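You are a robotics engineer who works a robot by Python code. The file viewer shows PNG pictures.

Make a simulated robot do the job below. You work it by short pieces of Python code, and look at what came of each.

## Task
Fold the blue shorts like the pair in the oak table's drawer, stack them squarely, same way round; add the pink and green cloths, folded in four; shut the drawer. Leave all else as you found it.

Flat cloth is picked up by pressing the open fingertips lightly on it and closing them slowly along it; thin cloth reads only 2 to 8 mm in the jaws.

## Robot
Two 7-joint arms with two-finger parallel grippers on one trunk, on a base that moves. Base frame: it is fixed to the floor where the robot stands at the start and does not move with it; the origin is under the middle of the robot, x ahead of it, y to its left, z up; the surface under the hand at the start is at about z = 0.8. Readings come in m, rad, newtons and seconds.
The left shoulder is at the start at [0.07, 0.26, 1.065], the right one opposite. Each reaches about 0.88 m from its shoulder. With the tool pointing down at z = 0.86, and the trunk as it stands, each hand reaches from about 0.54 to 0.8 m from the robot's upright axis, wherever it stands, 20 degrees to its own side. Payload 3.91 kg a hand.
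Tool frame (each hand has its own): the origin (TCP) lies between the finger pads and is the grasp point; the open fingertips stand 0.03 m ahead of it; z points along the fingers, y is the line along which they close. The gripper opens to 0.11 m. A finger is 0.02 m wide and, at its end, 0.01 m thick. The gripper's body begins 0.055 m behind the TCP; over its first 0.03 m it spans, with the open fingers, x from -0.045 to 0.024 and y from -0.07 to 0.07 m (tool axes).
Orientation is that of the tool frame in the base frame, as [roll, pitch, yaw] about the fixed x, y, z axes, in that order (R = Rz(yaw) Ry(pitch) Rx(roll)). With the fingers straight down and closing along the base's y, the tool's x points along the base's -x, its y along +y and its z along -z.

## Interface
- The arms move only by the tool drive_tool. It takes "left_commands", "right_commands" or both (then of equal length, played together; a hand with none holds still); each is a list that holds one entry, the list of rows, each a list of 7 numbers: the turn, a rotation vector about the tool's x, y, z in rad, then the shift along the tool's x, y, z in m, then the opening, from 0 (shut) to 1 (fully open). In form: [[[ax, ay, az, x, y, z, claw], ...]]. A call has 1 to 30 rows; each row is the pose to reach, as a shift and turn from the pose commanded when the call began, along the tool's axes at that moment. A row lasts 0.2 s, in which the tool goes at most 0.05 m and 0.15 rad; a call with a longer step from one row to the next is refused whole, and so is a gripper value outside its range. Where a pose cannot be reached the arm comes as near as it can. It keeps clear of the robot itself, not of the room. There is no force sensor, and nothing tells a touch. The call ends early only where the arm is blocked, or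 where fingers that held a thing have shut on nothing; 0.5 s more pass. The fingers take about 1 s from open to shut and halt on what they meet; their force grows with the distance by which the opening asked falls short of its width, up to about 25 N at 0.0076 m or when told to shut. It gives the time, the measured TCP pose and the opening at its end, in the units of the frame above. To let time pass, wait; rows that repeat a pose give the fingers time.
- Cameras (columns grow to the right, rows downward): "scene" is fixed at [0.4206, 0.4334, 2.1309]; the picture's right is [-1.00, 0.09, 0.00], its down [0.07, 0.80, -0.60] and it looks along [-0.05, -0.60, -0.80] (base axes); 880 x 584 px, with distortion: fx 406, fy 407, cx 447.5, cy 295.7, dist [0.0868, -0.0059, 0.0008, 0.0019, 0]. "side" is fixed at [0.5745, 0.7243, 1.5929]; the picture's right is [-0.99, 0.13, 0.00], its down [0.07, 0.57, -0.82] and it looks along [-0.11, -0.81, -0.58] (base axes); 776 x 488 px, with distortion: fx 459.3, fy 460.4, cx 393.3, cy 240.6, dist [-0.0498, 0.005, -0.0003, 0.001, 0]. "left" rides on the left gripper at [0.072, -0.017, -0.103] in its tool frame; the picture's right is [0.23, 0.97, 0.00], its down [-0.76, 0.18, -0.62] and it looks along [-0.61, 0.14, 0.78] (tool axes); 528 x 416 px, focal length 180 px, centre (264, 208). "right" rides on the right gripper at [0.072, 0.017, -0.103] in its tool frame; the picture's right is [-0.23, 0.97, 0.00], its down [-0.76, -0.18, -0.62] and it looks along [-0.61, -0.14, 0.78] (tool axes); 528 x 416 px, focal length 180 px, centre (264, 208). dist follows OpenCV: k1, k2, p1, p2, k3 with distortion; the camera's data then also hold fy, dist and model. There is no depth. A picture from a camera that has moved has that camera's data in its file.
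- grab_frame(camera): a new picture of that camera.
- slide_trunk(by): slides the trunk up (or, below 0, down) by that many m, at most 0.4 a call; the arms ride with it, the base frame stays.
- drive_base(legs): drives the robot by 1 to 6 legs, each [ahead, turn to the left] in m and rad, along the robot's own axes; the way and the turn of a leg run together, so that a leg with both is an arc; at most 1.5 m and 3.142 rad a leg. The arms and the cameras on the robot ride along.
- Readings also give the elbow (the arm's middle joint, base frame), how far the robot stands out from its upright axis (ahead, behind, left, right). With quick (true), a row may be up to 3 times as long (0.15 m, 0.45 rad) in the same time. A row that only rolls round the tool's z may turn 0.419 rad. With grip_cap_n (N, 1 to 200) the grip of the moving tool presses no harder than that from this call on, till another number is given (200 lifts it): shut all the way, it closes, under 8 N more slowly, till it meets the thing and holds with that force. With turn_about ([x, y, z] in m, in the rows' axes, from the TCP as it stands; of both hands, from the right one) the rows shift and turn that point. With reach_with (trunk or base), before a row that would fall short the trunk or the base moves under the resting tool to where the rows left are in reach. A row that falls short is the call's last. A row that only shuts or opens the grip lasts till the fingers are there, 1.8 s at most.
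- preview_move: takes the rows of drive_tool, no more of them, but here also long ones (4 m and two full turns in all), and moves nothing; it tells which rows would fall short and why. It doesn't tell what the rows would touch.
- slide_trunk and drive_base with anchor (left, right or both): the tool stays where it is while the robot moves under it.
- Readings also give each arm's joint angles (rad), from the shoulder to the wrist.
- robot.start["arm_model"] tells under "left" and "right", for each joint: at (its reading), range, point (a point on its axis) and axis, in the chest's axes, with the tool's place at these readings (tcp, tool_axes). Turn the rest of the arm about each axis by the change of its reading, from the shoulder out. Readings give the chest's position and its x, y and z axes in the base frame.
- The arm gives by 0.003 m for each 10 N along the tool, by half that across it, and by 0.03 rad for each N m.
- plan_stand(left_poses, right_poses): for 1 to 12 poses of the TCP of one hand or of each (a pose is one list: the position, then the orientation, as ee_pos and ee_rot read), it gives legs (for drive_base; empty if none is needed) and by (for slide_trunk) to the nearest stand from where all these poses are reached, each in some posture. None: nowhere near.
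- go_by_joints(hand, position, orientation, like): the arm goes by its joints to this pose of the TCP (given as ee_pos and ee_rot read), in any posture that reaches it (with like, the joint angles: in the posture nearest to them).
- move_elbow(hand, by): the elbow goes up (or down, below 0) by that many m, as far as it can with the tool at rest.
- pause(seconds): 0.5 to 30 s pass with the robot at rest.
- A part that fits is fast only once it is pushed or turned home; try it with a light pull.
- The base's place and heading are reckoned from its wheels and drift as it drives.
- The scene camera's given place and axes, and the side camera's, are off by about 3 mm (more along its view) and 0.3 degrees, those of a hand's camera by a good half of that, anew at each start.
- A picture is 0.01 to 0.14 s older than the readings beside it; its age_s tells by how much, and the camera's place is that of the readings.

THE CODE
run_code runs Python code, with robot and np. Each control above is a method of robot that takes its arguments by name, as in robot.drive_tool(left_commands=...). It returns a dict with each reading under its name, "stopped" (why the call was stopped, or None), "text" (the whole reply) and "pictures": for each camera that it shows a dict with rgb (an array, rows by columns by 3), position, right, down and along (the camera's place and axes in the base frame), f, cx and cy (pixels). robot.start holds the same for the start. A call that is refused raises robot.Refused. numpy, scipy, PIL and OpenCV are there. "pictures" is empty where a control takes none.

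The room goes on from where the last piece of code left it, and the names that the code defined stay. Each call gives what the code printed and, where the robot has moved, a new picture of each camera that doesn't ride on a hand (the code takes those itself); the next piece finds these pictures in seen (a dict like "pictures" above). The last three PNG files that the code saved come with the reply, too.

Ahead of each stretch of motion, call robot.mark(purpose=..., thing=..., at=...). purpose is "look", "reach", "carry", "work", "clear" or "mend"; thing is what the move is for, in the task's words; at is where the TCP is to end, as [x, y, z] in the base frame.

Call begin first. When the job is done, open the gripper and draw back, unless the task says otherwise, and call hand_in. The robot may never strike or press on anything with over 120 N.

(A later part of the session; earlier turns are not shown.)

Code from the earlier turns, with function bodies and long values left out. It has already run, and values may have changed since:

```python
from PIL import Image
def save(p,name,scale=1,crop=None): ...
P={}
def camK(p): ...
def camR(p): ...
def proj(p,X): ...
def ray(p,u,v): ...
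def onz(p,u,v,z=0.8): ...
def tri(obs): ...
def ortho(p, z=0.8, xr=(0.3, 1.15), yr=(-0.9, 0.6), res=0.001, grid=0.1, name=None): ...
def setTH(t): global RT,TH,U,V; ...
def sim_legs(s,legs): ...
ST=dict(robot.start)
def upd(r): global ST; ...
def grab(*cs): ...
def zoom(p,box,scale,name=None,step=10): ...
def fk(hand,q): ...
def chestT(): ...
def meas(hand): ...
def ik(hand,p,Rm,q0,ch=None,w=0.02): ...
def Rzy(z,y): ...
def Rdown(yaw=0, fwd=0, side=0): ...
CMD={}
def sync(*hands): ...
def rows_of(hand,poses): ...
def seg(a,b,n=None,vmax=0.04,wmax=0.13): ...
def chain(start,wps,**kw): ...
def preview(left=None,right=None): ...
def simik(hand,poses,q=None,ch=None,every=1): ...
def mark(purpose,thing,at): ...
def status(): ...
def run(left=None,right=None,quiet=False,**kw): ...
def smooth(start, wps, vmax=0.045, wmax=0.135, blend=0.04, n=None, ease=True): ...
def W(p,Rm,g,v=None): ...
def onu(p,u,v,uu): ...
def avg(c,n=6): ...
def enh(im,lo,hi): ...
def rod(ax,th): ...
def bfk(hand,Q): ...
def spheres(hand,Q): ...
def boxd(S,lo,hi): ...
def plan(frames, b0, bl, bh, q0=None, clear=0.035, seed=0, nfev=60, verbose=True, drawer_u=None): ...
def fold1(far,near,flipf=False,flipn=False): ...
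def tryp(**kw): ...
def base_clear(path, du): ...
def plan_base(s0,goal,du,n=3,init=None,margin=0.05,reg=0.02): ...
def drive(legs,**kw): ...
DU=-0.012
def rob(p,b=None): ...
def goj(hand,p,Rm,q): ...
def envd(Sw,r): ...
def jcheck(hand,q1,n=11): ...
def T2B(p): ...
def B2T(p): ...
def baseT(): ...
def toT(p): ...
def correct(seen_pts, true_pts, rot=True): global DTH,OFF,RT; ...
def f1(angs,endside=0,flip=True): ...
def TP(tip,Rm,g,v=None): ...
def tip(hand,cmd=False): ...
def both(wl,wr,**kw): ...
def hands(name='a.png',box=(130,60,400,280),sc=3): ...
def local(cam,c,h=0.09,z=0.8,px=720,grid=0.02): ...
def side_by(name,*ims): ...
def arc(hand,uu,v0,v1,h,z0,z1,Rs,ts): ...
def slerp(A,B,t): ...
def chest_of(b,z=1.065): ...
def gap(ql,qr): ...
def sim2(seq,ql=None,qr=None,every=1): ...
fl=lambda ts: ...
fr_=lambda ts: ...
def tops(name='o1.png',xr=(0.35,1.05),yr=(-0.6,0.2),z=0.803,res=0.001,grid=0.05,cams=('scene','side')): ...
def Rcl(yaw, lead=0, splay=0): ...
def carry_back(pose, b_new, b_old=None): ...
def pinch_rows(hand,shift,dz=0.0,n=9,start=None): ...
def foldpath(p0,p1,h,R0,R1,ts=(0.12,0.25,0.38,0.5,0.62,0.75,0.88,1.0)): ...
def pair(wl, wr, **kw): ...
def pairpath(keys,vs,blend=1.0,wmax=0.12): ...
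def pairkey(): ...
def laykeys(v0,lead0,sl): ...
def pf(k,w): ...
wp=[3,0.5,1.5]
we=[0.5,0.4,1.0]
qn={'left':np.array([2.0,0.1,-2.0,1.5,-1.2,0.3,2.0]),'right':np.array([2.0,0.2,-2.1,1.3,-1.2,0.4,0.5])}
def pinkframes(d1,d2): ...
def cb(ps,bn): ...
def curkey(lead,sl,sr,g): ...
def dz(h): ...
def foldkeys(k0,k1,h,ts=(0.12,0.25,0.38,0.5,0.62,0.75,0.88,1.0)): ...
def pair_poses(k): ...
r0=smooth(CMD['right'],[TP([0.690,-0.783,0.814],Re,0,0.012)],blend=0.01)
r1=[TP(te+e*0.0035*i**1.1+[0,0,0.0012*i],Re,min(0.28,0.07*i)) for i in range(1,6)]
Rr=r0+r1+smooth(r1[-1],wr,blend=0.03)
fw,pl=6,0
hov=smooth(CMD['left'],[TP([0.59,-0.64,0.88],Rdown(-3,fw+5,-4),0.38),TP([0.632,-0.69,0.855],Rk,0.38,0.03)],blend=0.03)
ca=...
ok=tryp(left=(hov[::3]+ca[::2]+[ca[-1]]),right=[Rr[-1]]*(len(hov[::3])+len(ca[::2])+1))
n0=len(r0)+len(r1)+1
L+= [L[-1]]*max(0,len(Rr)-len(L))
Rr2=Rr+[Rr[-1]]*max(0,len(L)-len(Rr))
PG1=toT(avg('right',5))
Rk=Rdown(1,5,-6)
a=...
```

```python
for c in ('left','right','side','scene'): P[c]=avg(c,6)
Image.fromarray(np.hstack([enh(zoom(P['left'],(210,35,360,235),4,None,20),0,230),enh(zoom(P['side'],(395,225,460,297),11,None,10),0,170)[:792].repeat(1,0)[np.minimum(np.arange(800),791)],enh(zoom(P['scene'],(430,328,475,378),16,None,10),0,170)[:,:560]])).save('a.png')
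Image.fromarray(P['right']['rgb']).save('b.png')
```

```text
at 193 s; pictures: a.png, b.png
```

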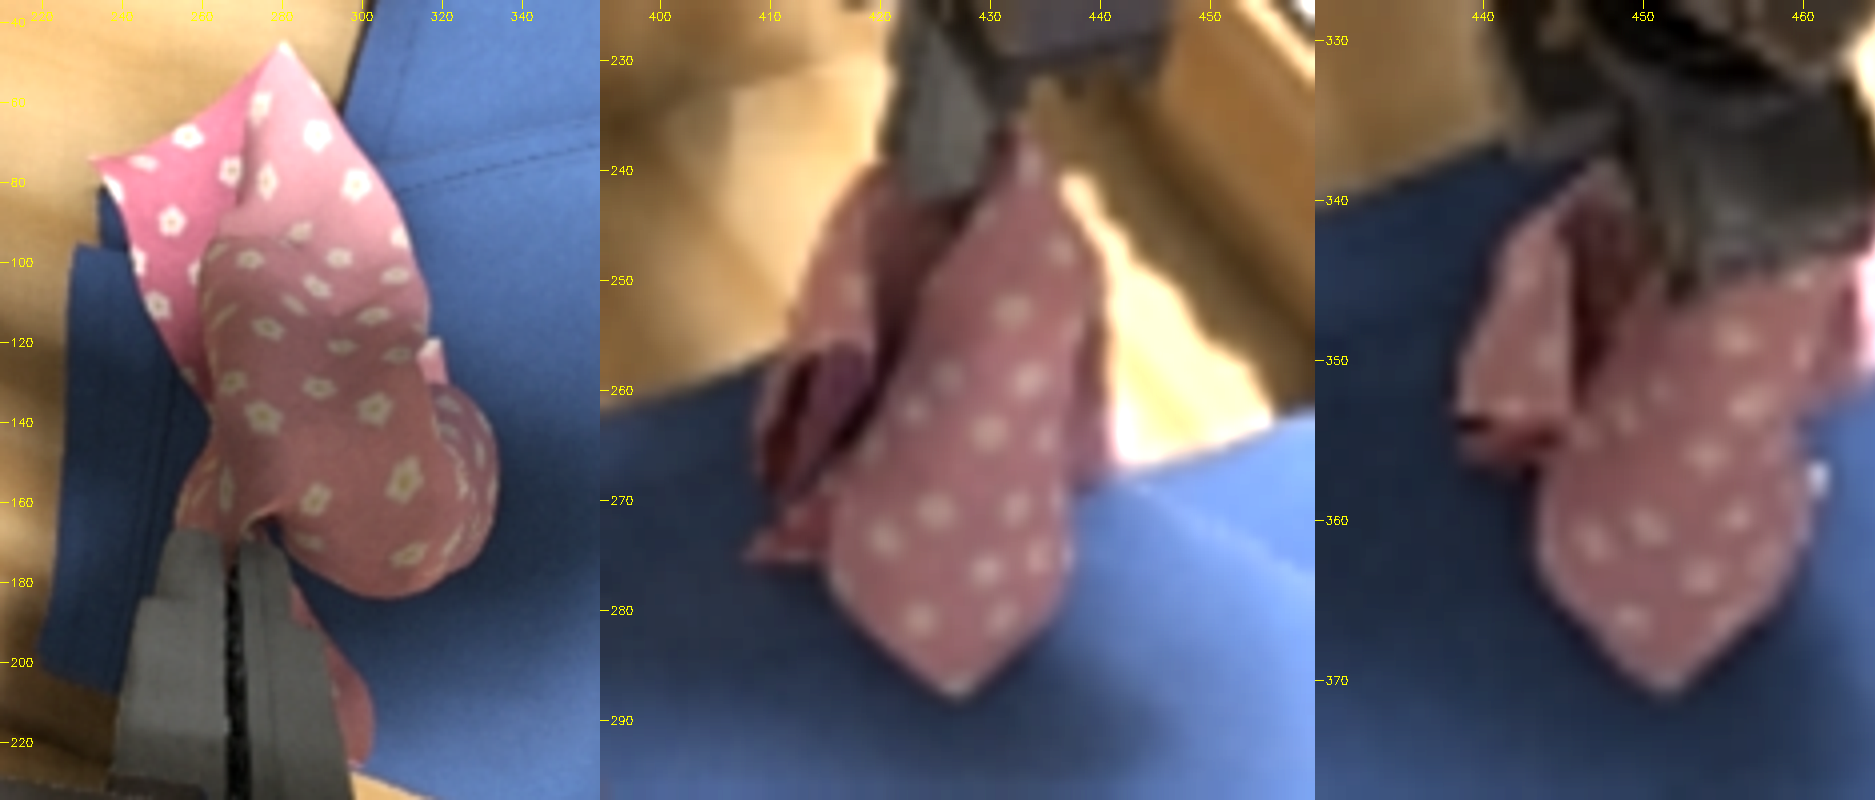

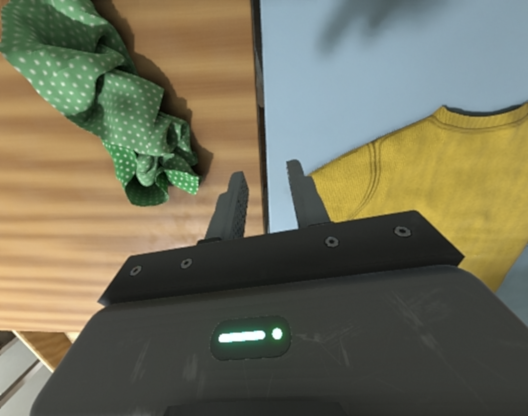

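```python
PL,PS,PC=toT(P['left']),toT(P['side']),toT(P['scene'])
t0=tip('left')
for nm,uv in dict(a=(280,45),b=(232,73),c=(317,120),d=(333,150),e=(300,225),f=(262,95),g=(305,184)).items():
    print(nm)
    for z in (0.71,0.73,0.75,0.77,0.79,0.81,0.83):
        X=onz(PL,*uv,z) if True else None
        X=np.array(X).ravel()
        print('  ',np.round(X,3),'dist %.3f'%np.linalg.norm(X-t0),'side',np.round(proj(PS,X)[0]),'scene',np.round(proj(PC,X)[0]))
print(tri([(PS,427,288),(PC,451.3,370.7)]))
Image.fromarray(np.hstack([enh(zoom(P['side'],(395,225,460,297),11,None,10),0,210),enh(zoom(P['scene'],(430,325,480,378),15,None,10),0,210)[:792]])).save('a.png')
```

```text
a
   [ 0.147 -0.456  0.71 ] dist 0.158 side [444. 257.] scene [468. 339.]
   [ 0.149 -0.452  0.73 ] dist 0.141 side [445. 253.] scene [468. 337.]
   [ 0.15  -0.448  0.75 ] dist 0.125 side [446. 249.] scene [468. 335.]
   [ 0.152 -0.443  0.77 ] dist 0.110 side [446. 245.] scene [469. 334.]
   [ 0.153 -0.439  0.79 ] dist 0.098 side [447. 240.] scene [469. 332.]
   [ 0.154 -0.435  0.81 ] dist 0.089 side [448. 235.] scene [469. 330.]
   [ 0.156 -0.43   0.83 ] dist 0.083 side [449. 231.] scene [469. 328.]
b
   [ 0.184 -0.507  0.71 ] dist 0.161 side [427. 251.] scene [455. 331.]
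   [ 0.183 -0.499  0.73 ] dist 0.142 side [429. 248.] scene [456. 330.]
   [ 0.181 -0.491  0.75 ] dist 0.124 side [430. 244.] scene [457. 329.]
   [ 0.18  -0.483  0.77 ] dist 0.107 side [432. 240.] scene [458. 328.]
   [ 0.179 -0.474  0.79 ] dist 0.092 side [434. 236.] scene [459. 327.]
   [ 0.177 -0.466  0.81 ] dist 0.081 side [436. 232.] scene [461. 326.]
   [ 0.176 -0.458  0.83 ] dist 0.074 side [438. 227.] scene [462. 324.]
c
   [ 0.205 -0.39   0.71 ] dist 0.131 side [438. 274.] scene [460. 357.]
   [ 0.202 -0.391  0.73 ] dist 0.114 side [439. 269.] scene [461. 354.]
   [ 0.199 -0.391  0.75 ] dist 0.097 side [440. 263.] scene [462. 351.]
   [ 0.196 -0.392  0.77 ] dist 0.081 side [441. 257.] scene [463. 348.]
   [ 0.193 -0.393  0.79 ] dist 0.068 side [443. 251.] scene [464. 345.]
   [ 0.19  -0.394  0.81 ] dist 0.060 side [444. 245.] scene [465. 342.]
   [ 0.187 -0.395  0.83 ] dist 0.057 side [445. 239.] scene [465. 339.]
d
   [ 0.233 -0.355  0.71 ] dist 0.139 side [435. 284.] scene [457. 367.]
   [ 0.228 -0.359  0.73 ] dist 0.120 side [436. 277.] scene [458. 363.]
   [ 0.223 -0.362  0.75 ] dist 0.102 side [438. 271.] scene [459. 359.]
   [ 0.218 -0.366  0.77 ] dist 0.086 side [439. 264.] scene [460. 356.]
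   [ 0.212 -0.369  0.79 ] dist 0.071 side [441. 258.] scene [461. 352.]
   [ 0.207 -0.373  0.81 ] dist 0.061 side [442. 251.] scene [462. 348.]
   [ 0.202 -0.376  0.83 ] dist 0.057 side [444. 244.] scene [464. 344.]
e
   [ 0.375 -0.35   0.71 ] dist 0.197 side [391. 298.] scene [423. 380.]
   [ 0.358 -0.354  0.73 ] dist 0.172 side [396. 290.] scene [426. 375.]
   [ 0.342 -0.358  0.75 ] dist 0.147 side [401. 282.] scene [430. 371.]
   [ 0.326 -0.362  0.77 ] dist 0.123 side [406. 274.] scene [433. 366.]
   [ 0.31  -0.366  0.79 ] dist 0.099 side [410. 267.] scene [437. 361.]
   [ 0.293 -0.37   0.81 ] dist 0.078 side [415. 259.] scene [441. 356.]
   [ 0.277 -0.373  0.83 ] dist 0.060 side [420. 251.] scene [445. 351.]
f
   [ 0.197 -0.465  0.71 ] dist 0.138 side [429. 260.] scene [455. 341.]
   [ 0.195 -0.46   0.73 ] dist 0.120 side [431. 255.] scene [456. 339.]
   [ 0.192 -0.455  0.75 ] dist 0.102 side [433. 251.] scene [458. 337.]
   [ 0.19 -0.45  0.77] dist 0.086 side [434. 246.] scene [459. 335.]
   [ 0.187 -0.445  0.79 ] dist 0.072 side [436. 241.] scene [460. 333.]
   [ 0.185 -0.44   0.81 ] dist 0.062 side [438. 237.] scene [461. 332.]
   [ 0.182 -0.435  0.83 ] dist 0.058 side [440. 232.] scene [462. 330.]
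g
   [ 0.294 -0.371  0.71 ] dist 0.144 side [414. 286.] scene [441. 368.]
   [ 0.284 -0.374  0.73 ] dist 0.122 side [417. 279.] scene [443. 365.]
   [ 0.274 -0.376  0.75 ] dist 0.101 side [420. 272.] scene [445. 361.]
   [ 0.264 -0.378  0.77 ] dist 0.080 side [423. 266.] scene [447. 357.]
   [ 0.254 -0.38   0.79 ] dist 0.061 side [426. 259.] scene [450. 353.]
   [ 0.244 -0.383  0.81 ] dist 0.044 side [429. 252.] scene [452. 349.]
   [ 0.234 -0.385  0.83 ] dist 0.035 side [432. 245.] scene [454. 345.]
(array([ 0.2599, -0.3504,  0.7056]), [array([0.4, 0.1]), array([-0.3, -0.1])])
at 193 s; pictures: a.png
```

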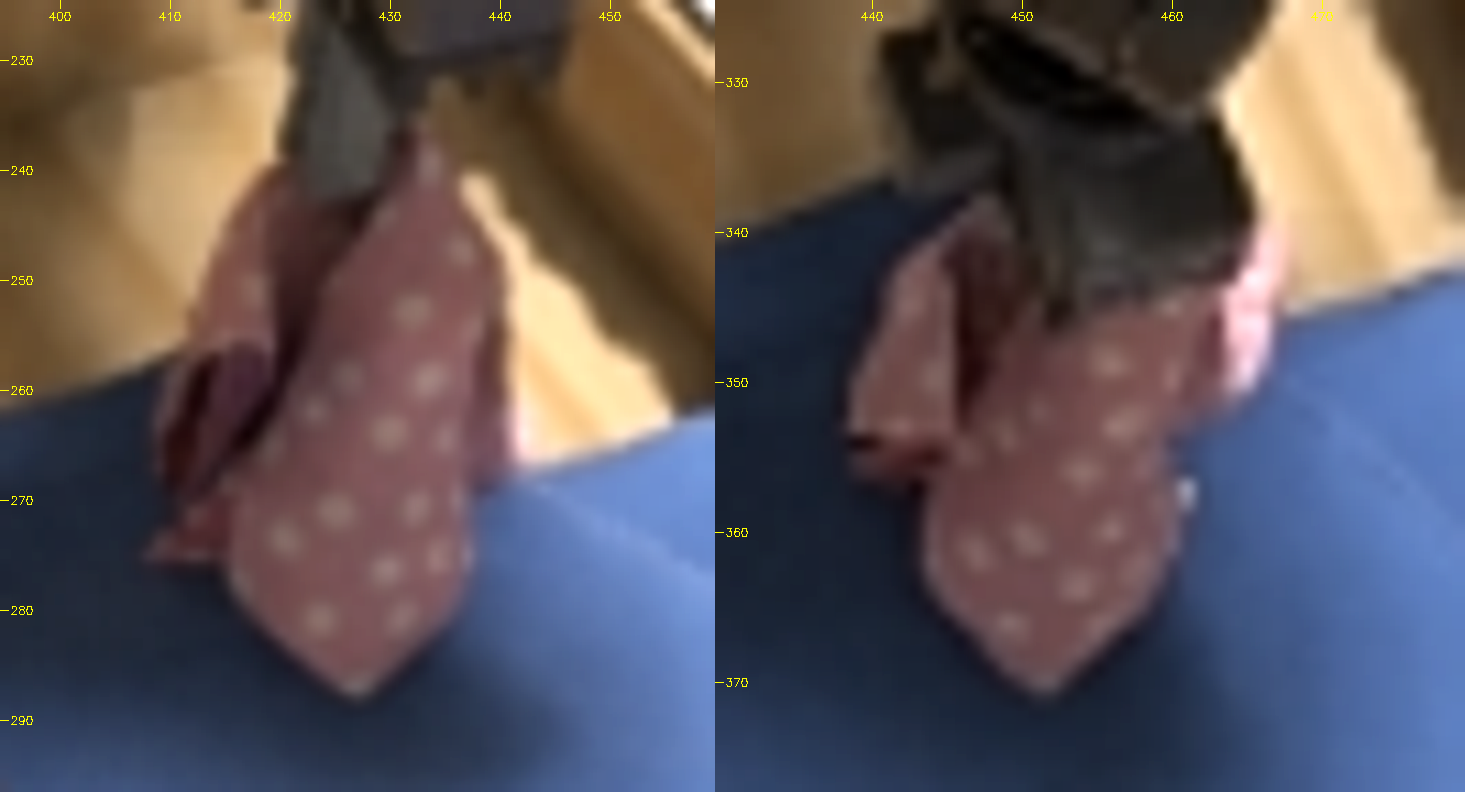

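```python
wl=[TP([0.25,-0.42,0.90],Rdown(-4,0,-12),0,0.03),TP([0.31,-0.40,0.965],Rdown(-20,0,-6),0,0.04),TP([0.50,-0.37,0.975],Rdown(-60,0,8),0,0.045),TP([0.69,-0.36,0.955],Rdown(-90,0,20),0,0.04),
    TP([0.665,-0.36,0.905],Rdown(-90,0,22),0,0.025),TP([0.585,-0.36,0.84],Rdown(-90,0,22),0,0.025),TP([0.51,-0.36,0.816],Rdown(-90,0,18),0,0.02)]
a=smooth(CMD['left'],wl,blend=0.04); print(len(a)); tryp(left=a[::2]+[a[-1]])
print(wp,we,qn,DU)
```

```text
27
15 every row is in reach
[3, 0.5, 1.5] [0.5, 0.4, 1.0] {'left': array([ 2. ,  0.1, -2. ,  1.5, -1.2,  0.3,  2. ]), 'right': array([ 2. ,  0.2, -2.1,  1.3, -1.2,  0.4,  0.5])} -0.012
at 193 s; pictures: scene, side
```

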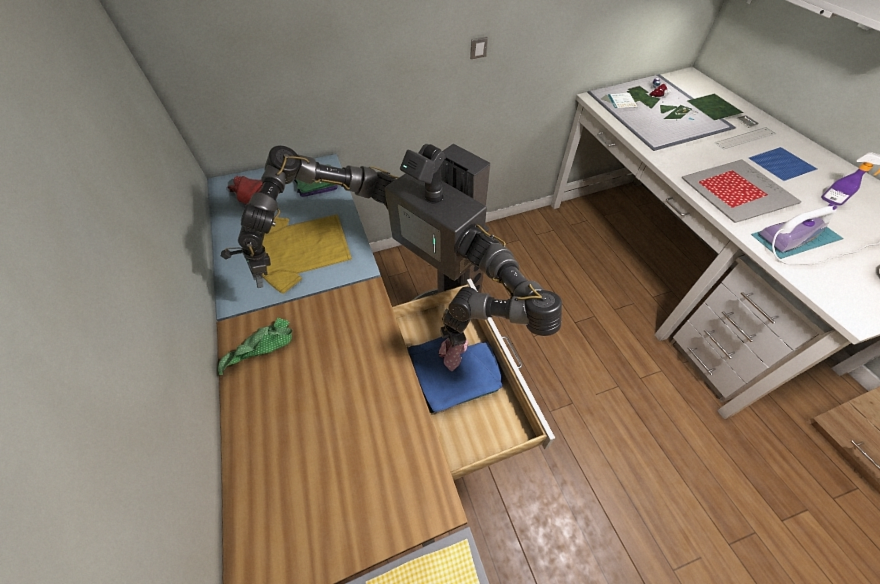

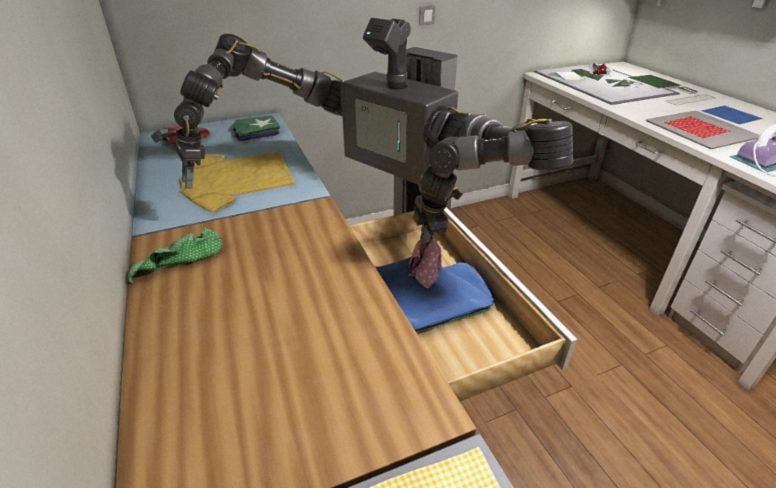

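```python
fr=[pf([0.51,-0.36,0.802,-90,5,12,12,0.10,0],wp),pf([0.47,-0.36,0.95,-90,5,12,12,0.10,0],we),pf([0.31,-0.36,0.83,-90,10,12,12,0.10,0],we),pf([0.20,-0.36,0.72,-90,10,12,12,0.10,0],wp)]
q0={'left':np.array([2.0,0.1,-2.0,1.5,-1.2,0.3,1.0]),'right':np.array([2.0,0.2,-2.1,1.5,-1.2,0.4,1.0])}
s,inf,Q=plan(fr,[-0.15,-0.36,0,1.065],[-0.4,-0.5,-0.3,1.02],[0.0,-0.2,0.3,1.25],q0=q0,drawer_u=0.025)
```

```text
cost 0.014 base [-0.115 -0.2   -0.181  1.156] arm gap [0.045 0.046 0.041 0.041]
  left 0 err 0.000 z [ 0.09 -0.21 -0.97] y [1.   0.02 0.09] q [ 1.73 -0.05 -2.25  1.17 -0.74  0.32  1.56]
  left 1 err 0.000 z [ 0.11 -0.22 -0.97] y [0.99 0.03 0.11] q [ 2.02  0.04 -2.09  1.47 -0.87  0.36  1.72]
  left 2 err 0.000 z [ 0.16 -0.18 -0.97] y [0.99 0.03 0.15] q [ 1.85 -0.08 -2.07  1.96 -0.93 -0.16  2.18]
  left 3 err 0.000 z [ 0.17 -0.2  -0.97] y [0.98 0.04 0.17] q [ 1.57 -0.3  -2.18  2.02 -1.01 -0.52  2.45]
  right 0 err 0.000 z [ 0.09  0.21 -0.97] y [-1.    0.02 -0.09] q [ 1.67  0.14 -2.14  1.1  -0.87  0.4   0.93]
  right 1 err 0.000 z [ 0.12  0.21 -0.97] y [-0.99  0.03 -0.12] q [ 1.95  0.29 -2.01  1.46 -1.02  0.4   1.09]
  right 2 err 0.000 z [ 0.15  0.21 -0.97] y [-0.99  0.03 -0.15] q [ 1.77  0.49 -2.03  2.14 -0.94 -0.16  1.41]
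  right 3 err 0.000 z [ 0.17  0.2  -0.96] y [-0.98  0.04 -0.17] q [ 1.45  0.5  -2.15  2.32 -0.88 -0.65  1.43]
at 193 s; pictures: none, as the robot has not moved
```

```python
mark('mend','pink cloth',a[-1][0])
run(left=a); print(tip('left'))
grab('left','side','scene')
Image.fromarray(np.hstack([zoom(P['left'],(64,20,464,330),2,None,40),zoom(P['side'],(270,200,400,355),4,None,20)])).save('a.png')
tops('o1.png',xr=(0.42,0.78),yr=(-0.54,-0.18),z=0.805,res=0.0005)
```

```text
left p=[ 0.5009 -0.3597  0.8439] dp=[ 0.0002  0.0003 -0.0006] drot=[ 0.002 -0.    -0.004] open=0.0019 q=[ 2.01  0.62 -2.19  1.87 -0.9   0.03  0.74]
right p=[ 0.8326 -0.8414  0.9594] dp=[ 0.0003 -0.0001  0.0004] drot=[-0.001 -0.    -0.002] open=0.0334 q=[ 2.17  0.5  -2.24  1.43 -1.19  0.32 -0.39]
t=199.0 base=[ 0.109 -0.844  0.481] chest z=1.064 stopped=None
[ 0.5102 -0.3597  0.8154]
at 199 s; pictures: scene, side, a.png, o1.png
```

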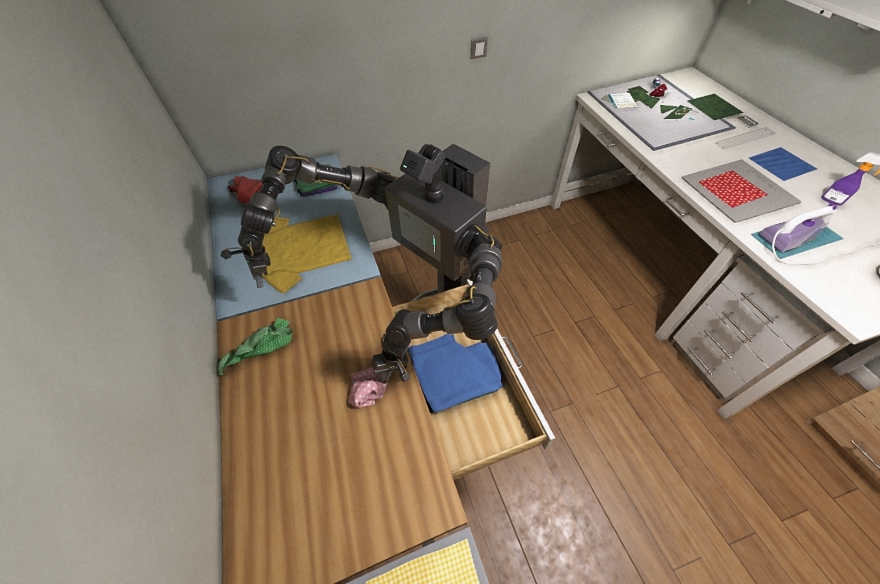

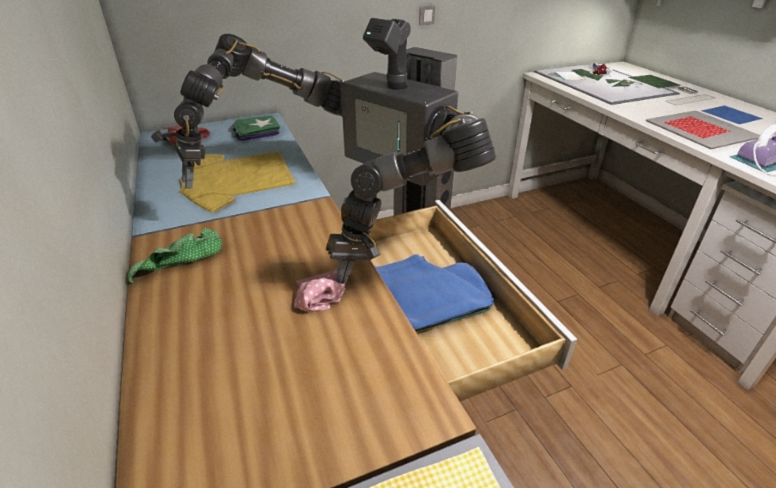

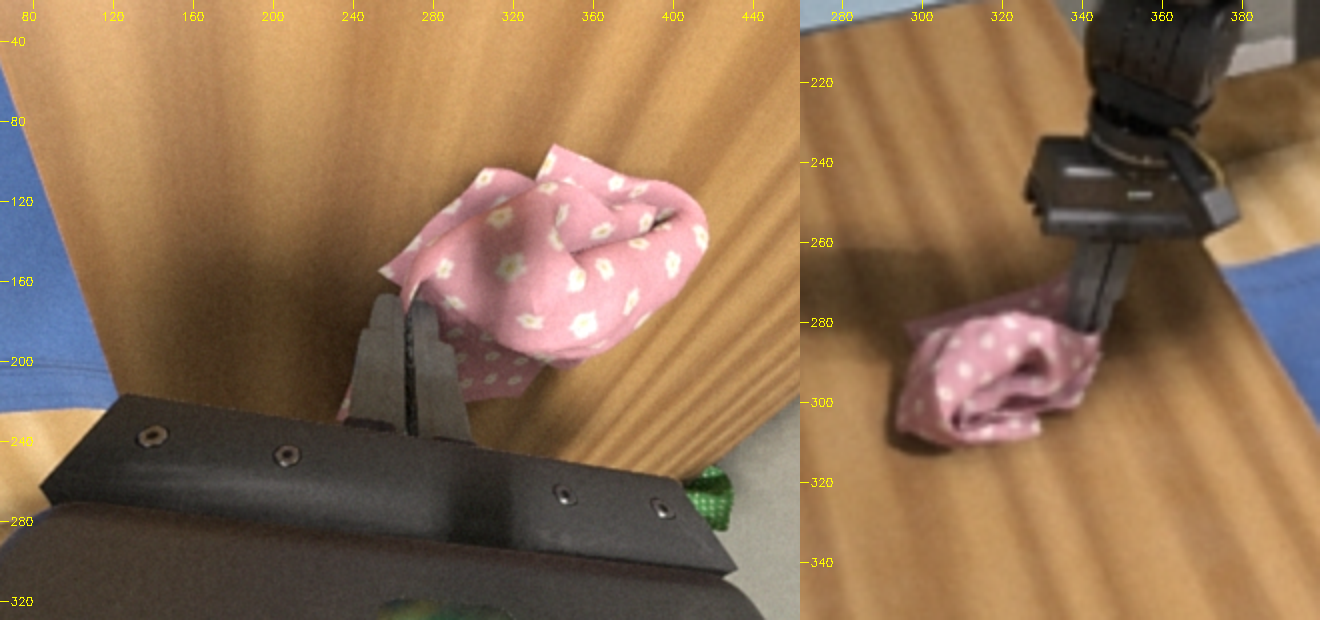

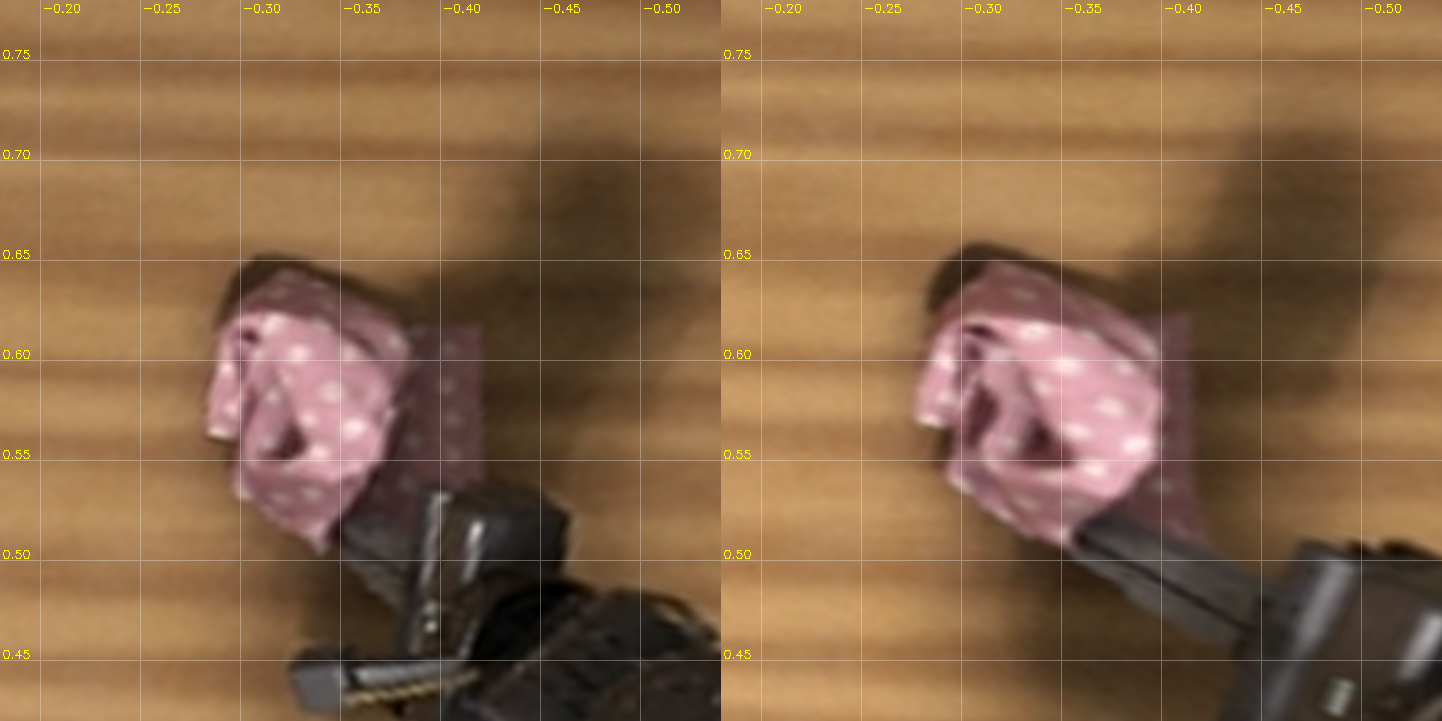

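```python
t0=CMD['left'][0]+0.03*CMD['left'][1][:,2]; Rl=CMD['left'][1]
l1=[TP(t0+[-0.004*i**1.2,0,0.0008*i],Rl,min(0.3,0.07*i)) for i in range(1,6)]
a=l1+smooth(l1[-1],[TP(t0+[-0.04,0,0.025],Rl,0.3,0.02),TP([0.50,-0.36,0.91],Rdown(-90,5,15),0.35,0.03)],blend=0.03)
mark('clear','pink cloth',a[-1][0])
if tryp(left=a):
    run(left=a)
    for c in ('left','side','scene'): P[c]=avg(c,4)
    Image.fromarray(np.hstack([zoom(P['left'],(230,60,450,240),4,None,20),zoom(P['side'],(280,255,360,327),10,None,20)])).save('a.png')
    side_by('o1.png',local('left',(0.57,-0.35),h=0.11,z=0.81,px=600),local('scene',(0.57,-0.35),h=0.11,z=0.81,px=600),local('side',(0.57,-0.35),h=0.11,z=0.81,px=600))
```

```text
11 every row is in reach
left p=[ 0.4922 -0.3565  0.9386] dp=[-0.      0.0009 -0.0003] drot=[ 0.    -0.004 -0.   ] open=0.0382 q=[ 2.14  0.66 -2.06  1.8  -1.07  0.31  0.7 ]
right p=[ 0.8326 -0.8412  0.9595] dp=[0.0002 0.0001 0.0005] drot=[-0.001 -0.    -0.002] open=0.0334 q=[ 2.17  0.5  -2.24  1.43 -1.19  0.32 -0.39]
t=201.6 base=[ 0.109 -0.844  0.481] chest z=1.065 stopped=None
at 202 s; pictures: scene, side, a.png, o1.png
```

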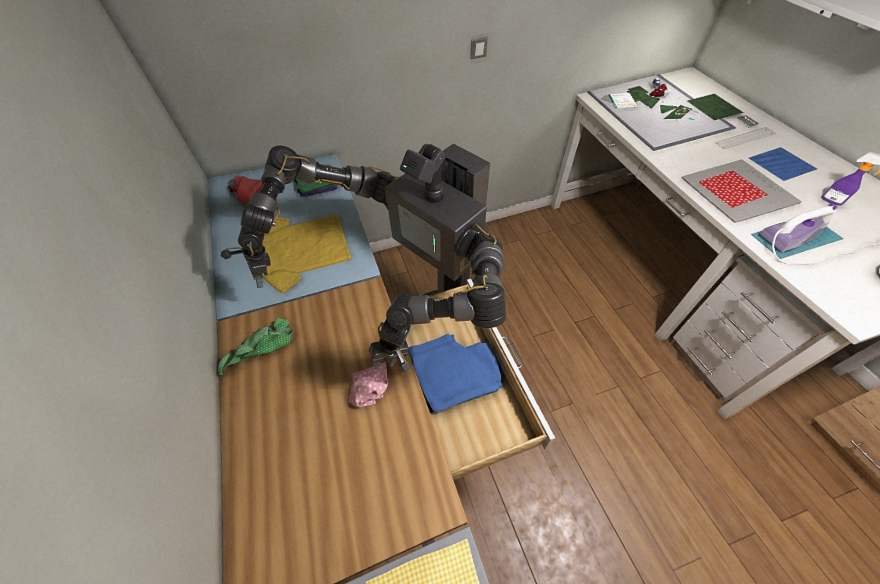

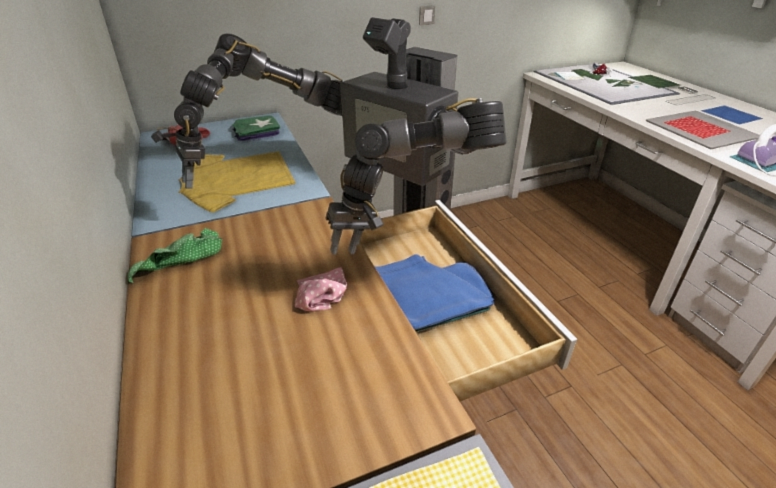

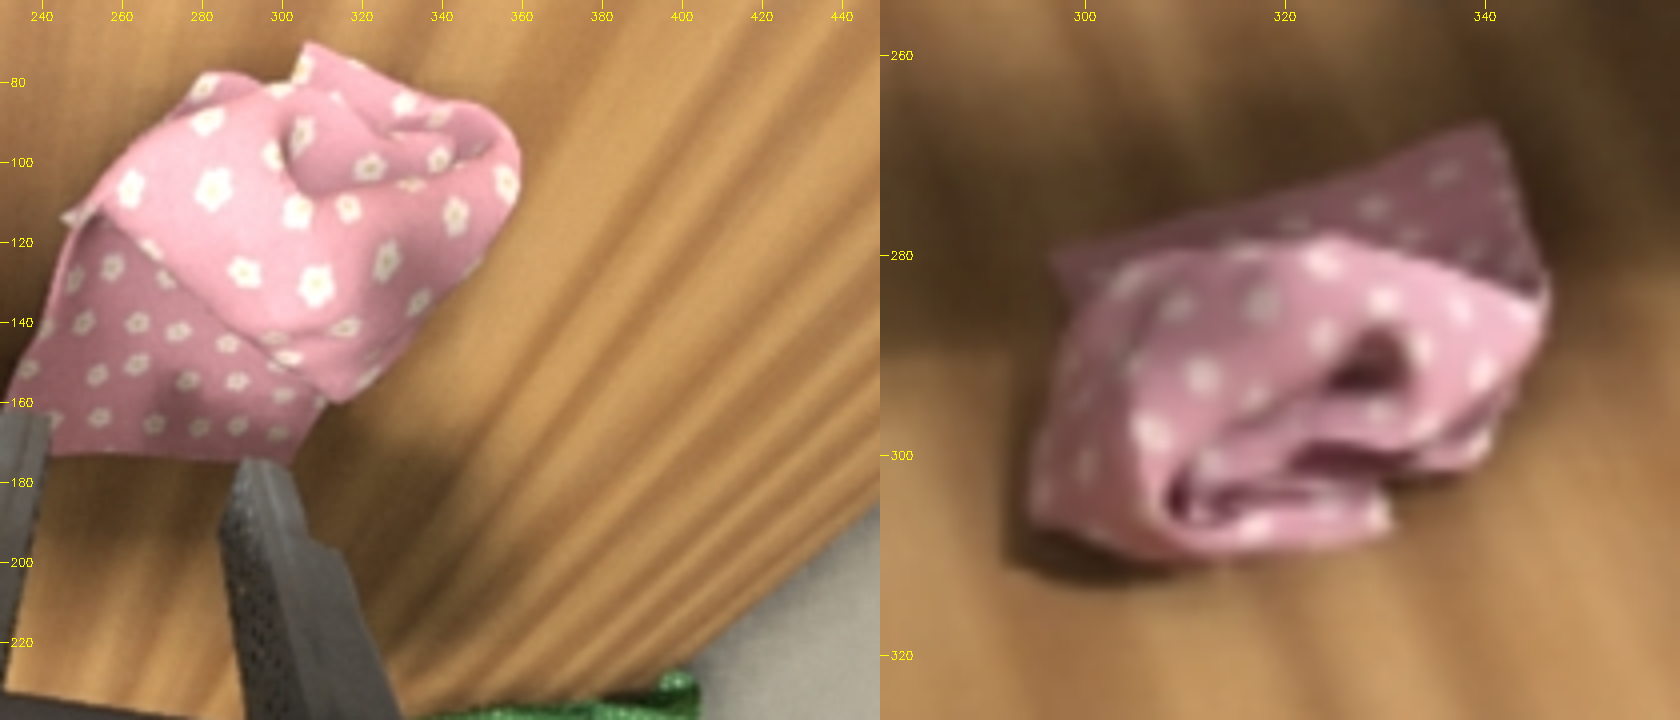

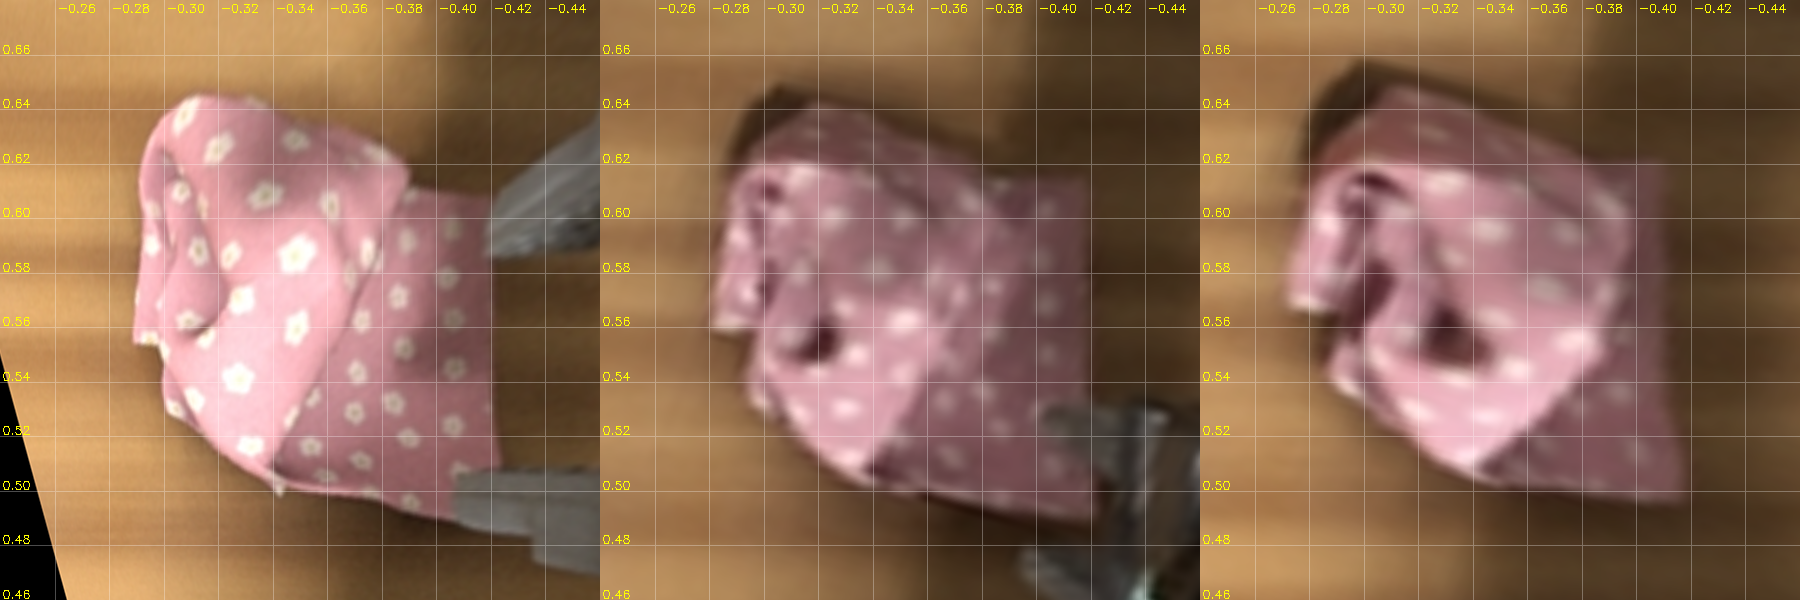

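```python
PL,PS,PC=toT(P['left']),toT(P['side']),toT(P['scene'])
print(onz(PL,302,175.5,0.804),onz(PS,296.3,280,0.804), onz(PS,340.5,266.5,0.804))
print(tri([(PL,302,175.5),(PS,296.3,280)]))
Image.fromarray(np.hstack([enh(zoom(PG1,(0,0,220,220),4,None,20),0,220),enh(zoom(P['side'],(120,215,230,295),8,None,10),0,220)[np.minimum(np.arange(880),639)]])).save('a.png')
side_by('o1.png',ortho(PG1,z=0.805,xr=(0.76,1.06),yr=(-0.82,-0.55),res=0.00045,grid=0.02),ortho(PC,z=0.805,xr=(0.76,1.06),yr=(-0.82,-0.55),res=0.00045,grid=0.02),ortho(PS,z=0.805,xr=(0.76,1.06),yr=(-0.82,-0.55),res=0.00045,grid=0.02))
```

```text
[ 0.6122 -0.423   0.804 ] [ 0.6206 -0.4157  0.804 ] [ 0.4945 -0.425   0.804 ]
(array([ 0.6191, -0.4291,  0.7938]), [array([-0.1, -0.4]), array([-0.1, -0.2])])
at 202 s; pictures: a.png, o1.png
```

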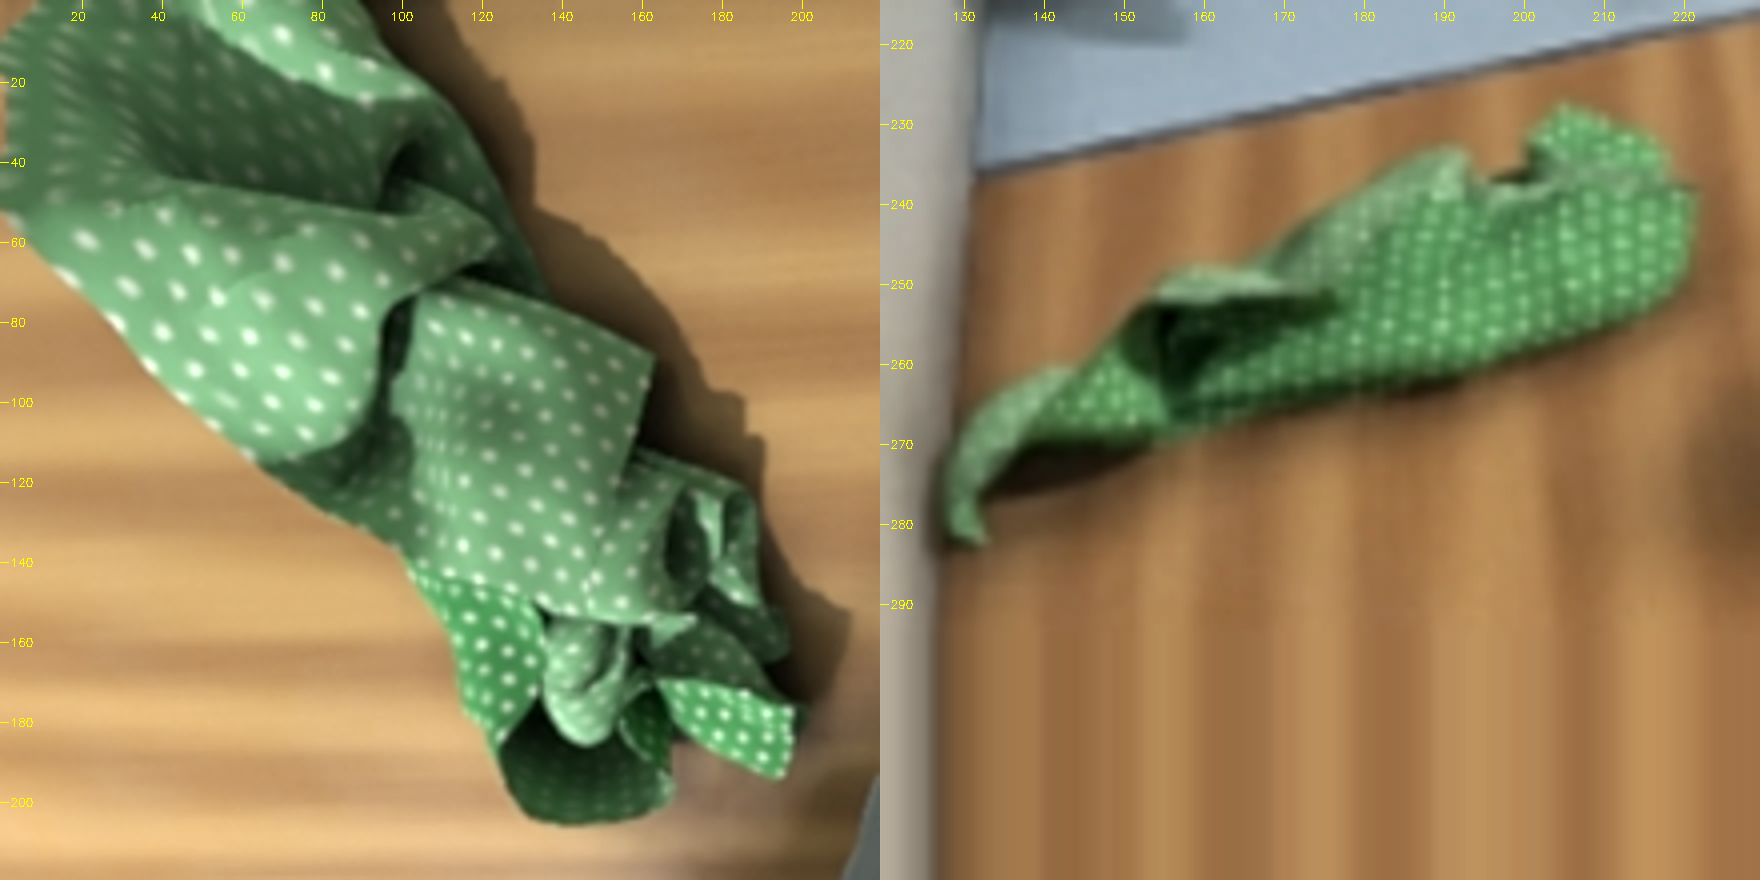

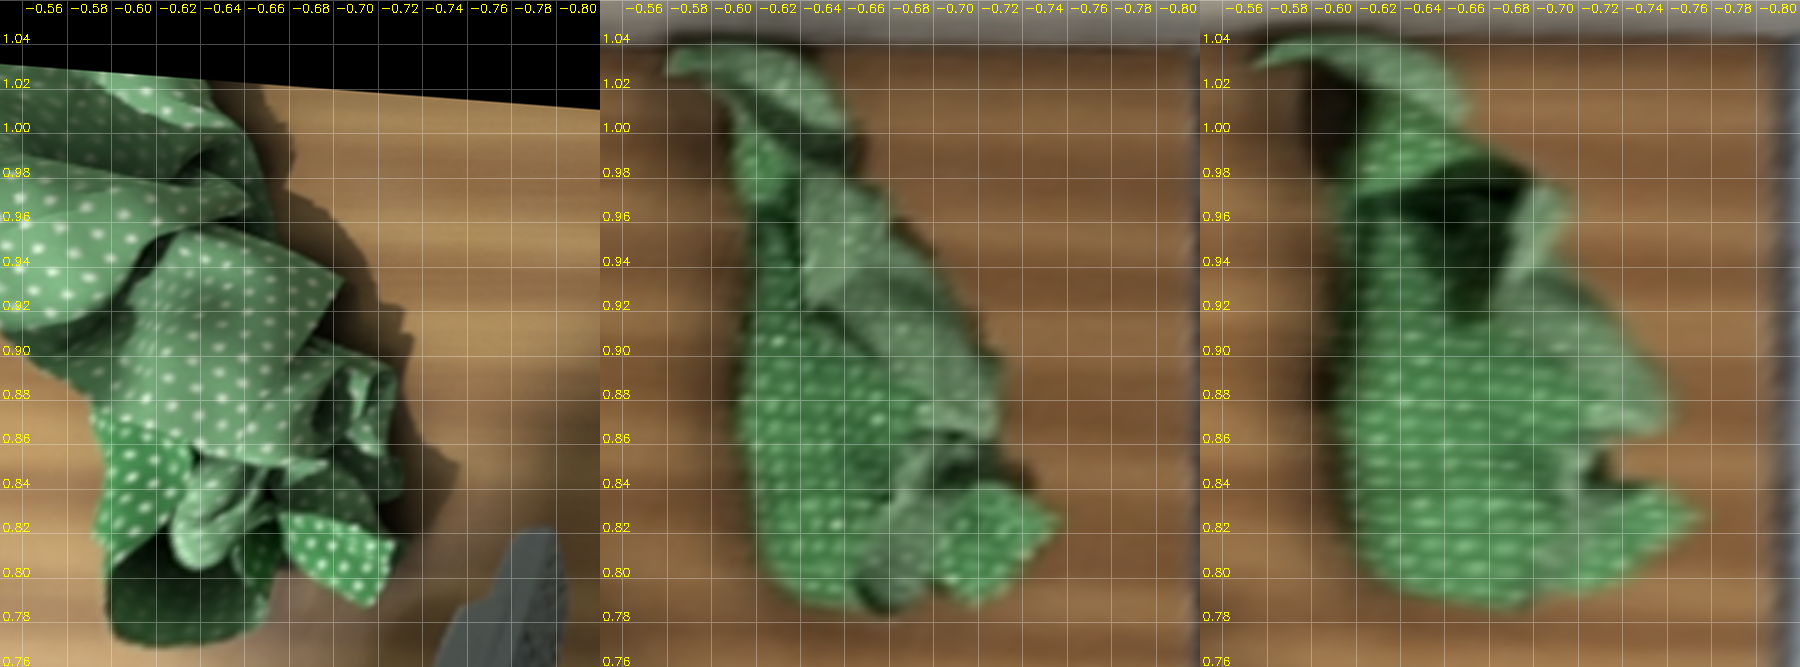

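```python
b=baseT(); qc={'left':np.array(ST['left_joint angles']),'right':np.array(ST['right_joint angles'])}
def foldframes(c,phi,L=0.304,sp=0.215,lead=10):
    n=np.array([np.cos(np.radians(phi+90)),np.sin(np.radians(phi+90))]); c=np.array(c); o=c+n*L/4; f=c-n*L/4
    return [pf([*o,1.11,phi,35,40,40,sp,0],we),pf([*f,0.94,phi,20,30,30,sp,0],we),pf([*(o-0.02*n),0.812,phi,lead,25,25,sp,0],wp)]
for c,phi in (((0.60,-0.45),-45),((0.58,-0.50),-35)):
    s,inf,Q=plan(foldframes(c,phi),[*b,1.1],[b[0]-1e-3,b[1]-1e-3,b[2]-1e-3,1.03],[b[0]+1e-3,b[1]+1e-3,b[2]+1e-3,1.35],q0=qc,drawer_u=0.025)
```

```text
cost 0.013 base [ 0.11  -0.843  0.482  1.03 ] arm gap [0.205 0.207 0.203]
  left 0 err 0.000 z [ 0.78  0.04 -0.62] y [0.31 0.84 0.45] q [ 2.53  0.71 -2.17  1.73 -0.75  0.18  1.71]
  left 1 err 0.000 z [ 0.54 -0.12 -0.83] y [0.57 0.78 0.26] q [ 2.46  0.77 -2.21  2.23 -0.76  0.1   1.87]
  left 2 err 0.000 z [ 0.41 -0.17 -0.89] y [0.64 0.75 0.16] q [ 2.07  0.62 -2.32  1.65 -0.61  0.28  1.46]
  right 0 err 0.000 z [ 0.05  0.79 -0.61] y [-0.84 -0.29 -0.46] q [ 2.2   0.15 -2.01  1.06 -0.47  0.59  1.43]
  right 1 err 0.000 z [-0.13  0.53 -0.84] y [-0.78 -0.58 -0.24] q [ 2.21  0.3  -2.12  1.66 -0.52  0.49  1.43]
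  right 2 err 0.000 z [-0.17  0.42 -0.89] y [-0.75 -0.64 -0.16] q [ 1.84 -0.1  -2.38  0.8  -0.42  0.88  1.23]
cost 0.012 base [ 0.108 -0.843  0.482  1.03 ] arm gap [0.204 0.207 0.2  ]
  left 0 err 0.000 z [ 0.76  0.18 -0.62] y [0.16 0.88 0.44] q [ 2.66  0.64 -2.15  1.99 -0.89  0.02  2.11]
  left 1 err 0.000 z [ 0.53 -0.03 -0.85] y [0.44 0.86 0.25] q [ 2.53  0.54 -2.14  2.41 -0.8  -0.02  2.39]
  left 2 err 0.000 z [ 0.43 -0.09 -0.9 ] y [0.5  0.85 0.16] q [ 2.14  0.62 -2.31  1.96 -0.67  0.02  1.83]
  right 0 err 0.000 z [-0.08  0.79 -0.61] y [-0.77 -0.43 -0.46] q [ 2.17  0.23 -1.92  1.09 -0.54  0.69  1.24]
  right 1 err 0.000 z [-0.23  0.51 -0.83] y [-0.67 -0.7  -0.25] q [ 2.17  0.42 -2.06  1.69 -0.59  0.59  1.18]
  right 2 err 0.000 z [-0.23  0.38 -0.9 ] y [-0.63 -0.76 -0.16] q [ 1.87 -0.04 -2.32  0.9  -0.51  0.89  0.99]
at 202 s; pictures: none, as the robot has not moved
```

```python
Rp=Rdown(-135,0,-1); d=np.array([-0.7071,0.7071,0]); c=np.array([0.613,-0.423,0])+d*0.0135
a=smooth(CMD['left'],[TP([0.585,-0.40,0.88],Rdown(-125,1,3),0.3,0.035),TP([c[0],c[1],0.835],Rp,0.3,0.03),TP([c[0],c[1],0.812],Rp,0.3,0.02),TP([c[0],c[1],0.8005],Rp,0.3,0.008)],blend=0.02)
mark('reach','pink cloth',a[-1][0])
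if tryp(left=a):
    run(left=a); print(tip('left'),dz('left'))
    grab('left'); z1=zoom(P['left'],(170,80,370,240),4,None,20); Image.fromarray(z1).save('a.png')
```

```text
11 every row is in reach
left p=[ 0.6042 -0.4133  0.8315] dp=[0.0004 0.0006 0.001 ] drot=[-0.002  0.002 -0.003] open=0.0321 q=[ 1.89  0.09 -2.25  1.15 -1.11  0.55 -0.2 ]
right p=[ 0.8324 -0.8417  0.9597] dp=[ 0.0001 -0.0003  0.0007] drot=[-0.001 -0.002 -0.002] open=0.0334 q=[ 2.17  0.5  -2.24  1.43 -1.19  0.32 -0.39]
t=204.0 base=[ 0.109 -0.844  0.481] chest z=1.064 stopped=None
[ 0.6038 -0.413   0.8015] 0.0010045691453083316
at 204 s; pictures: scene, side, a.png
```

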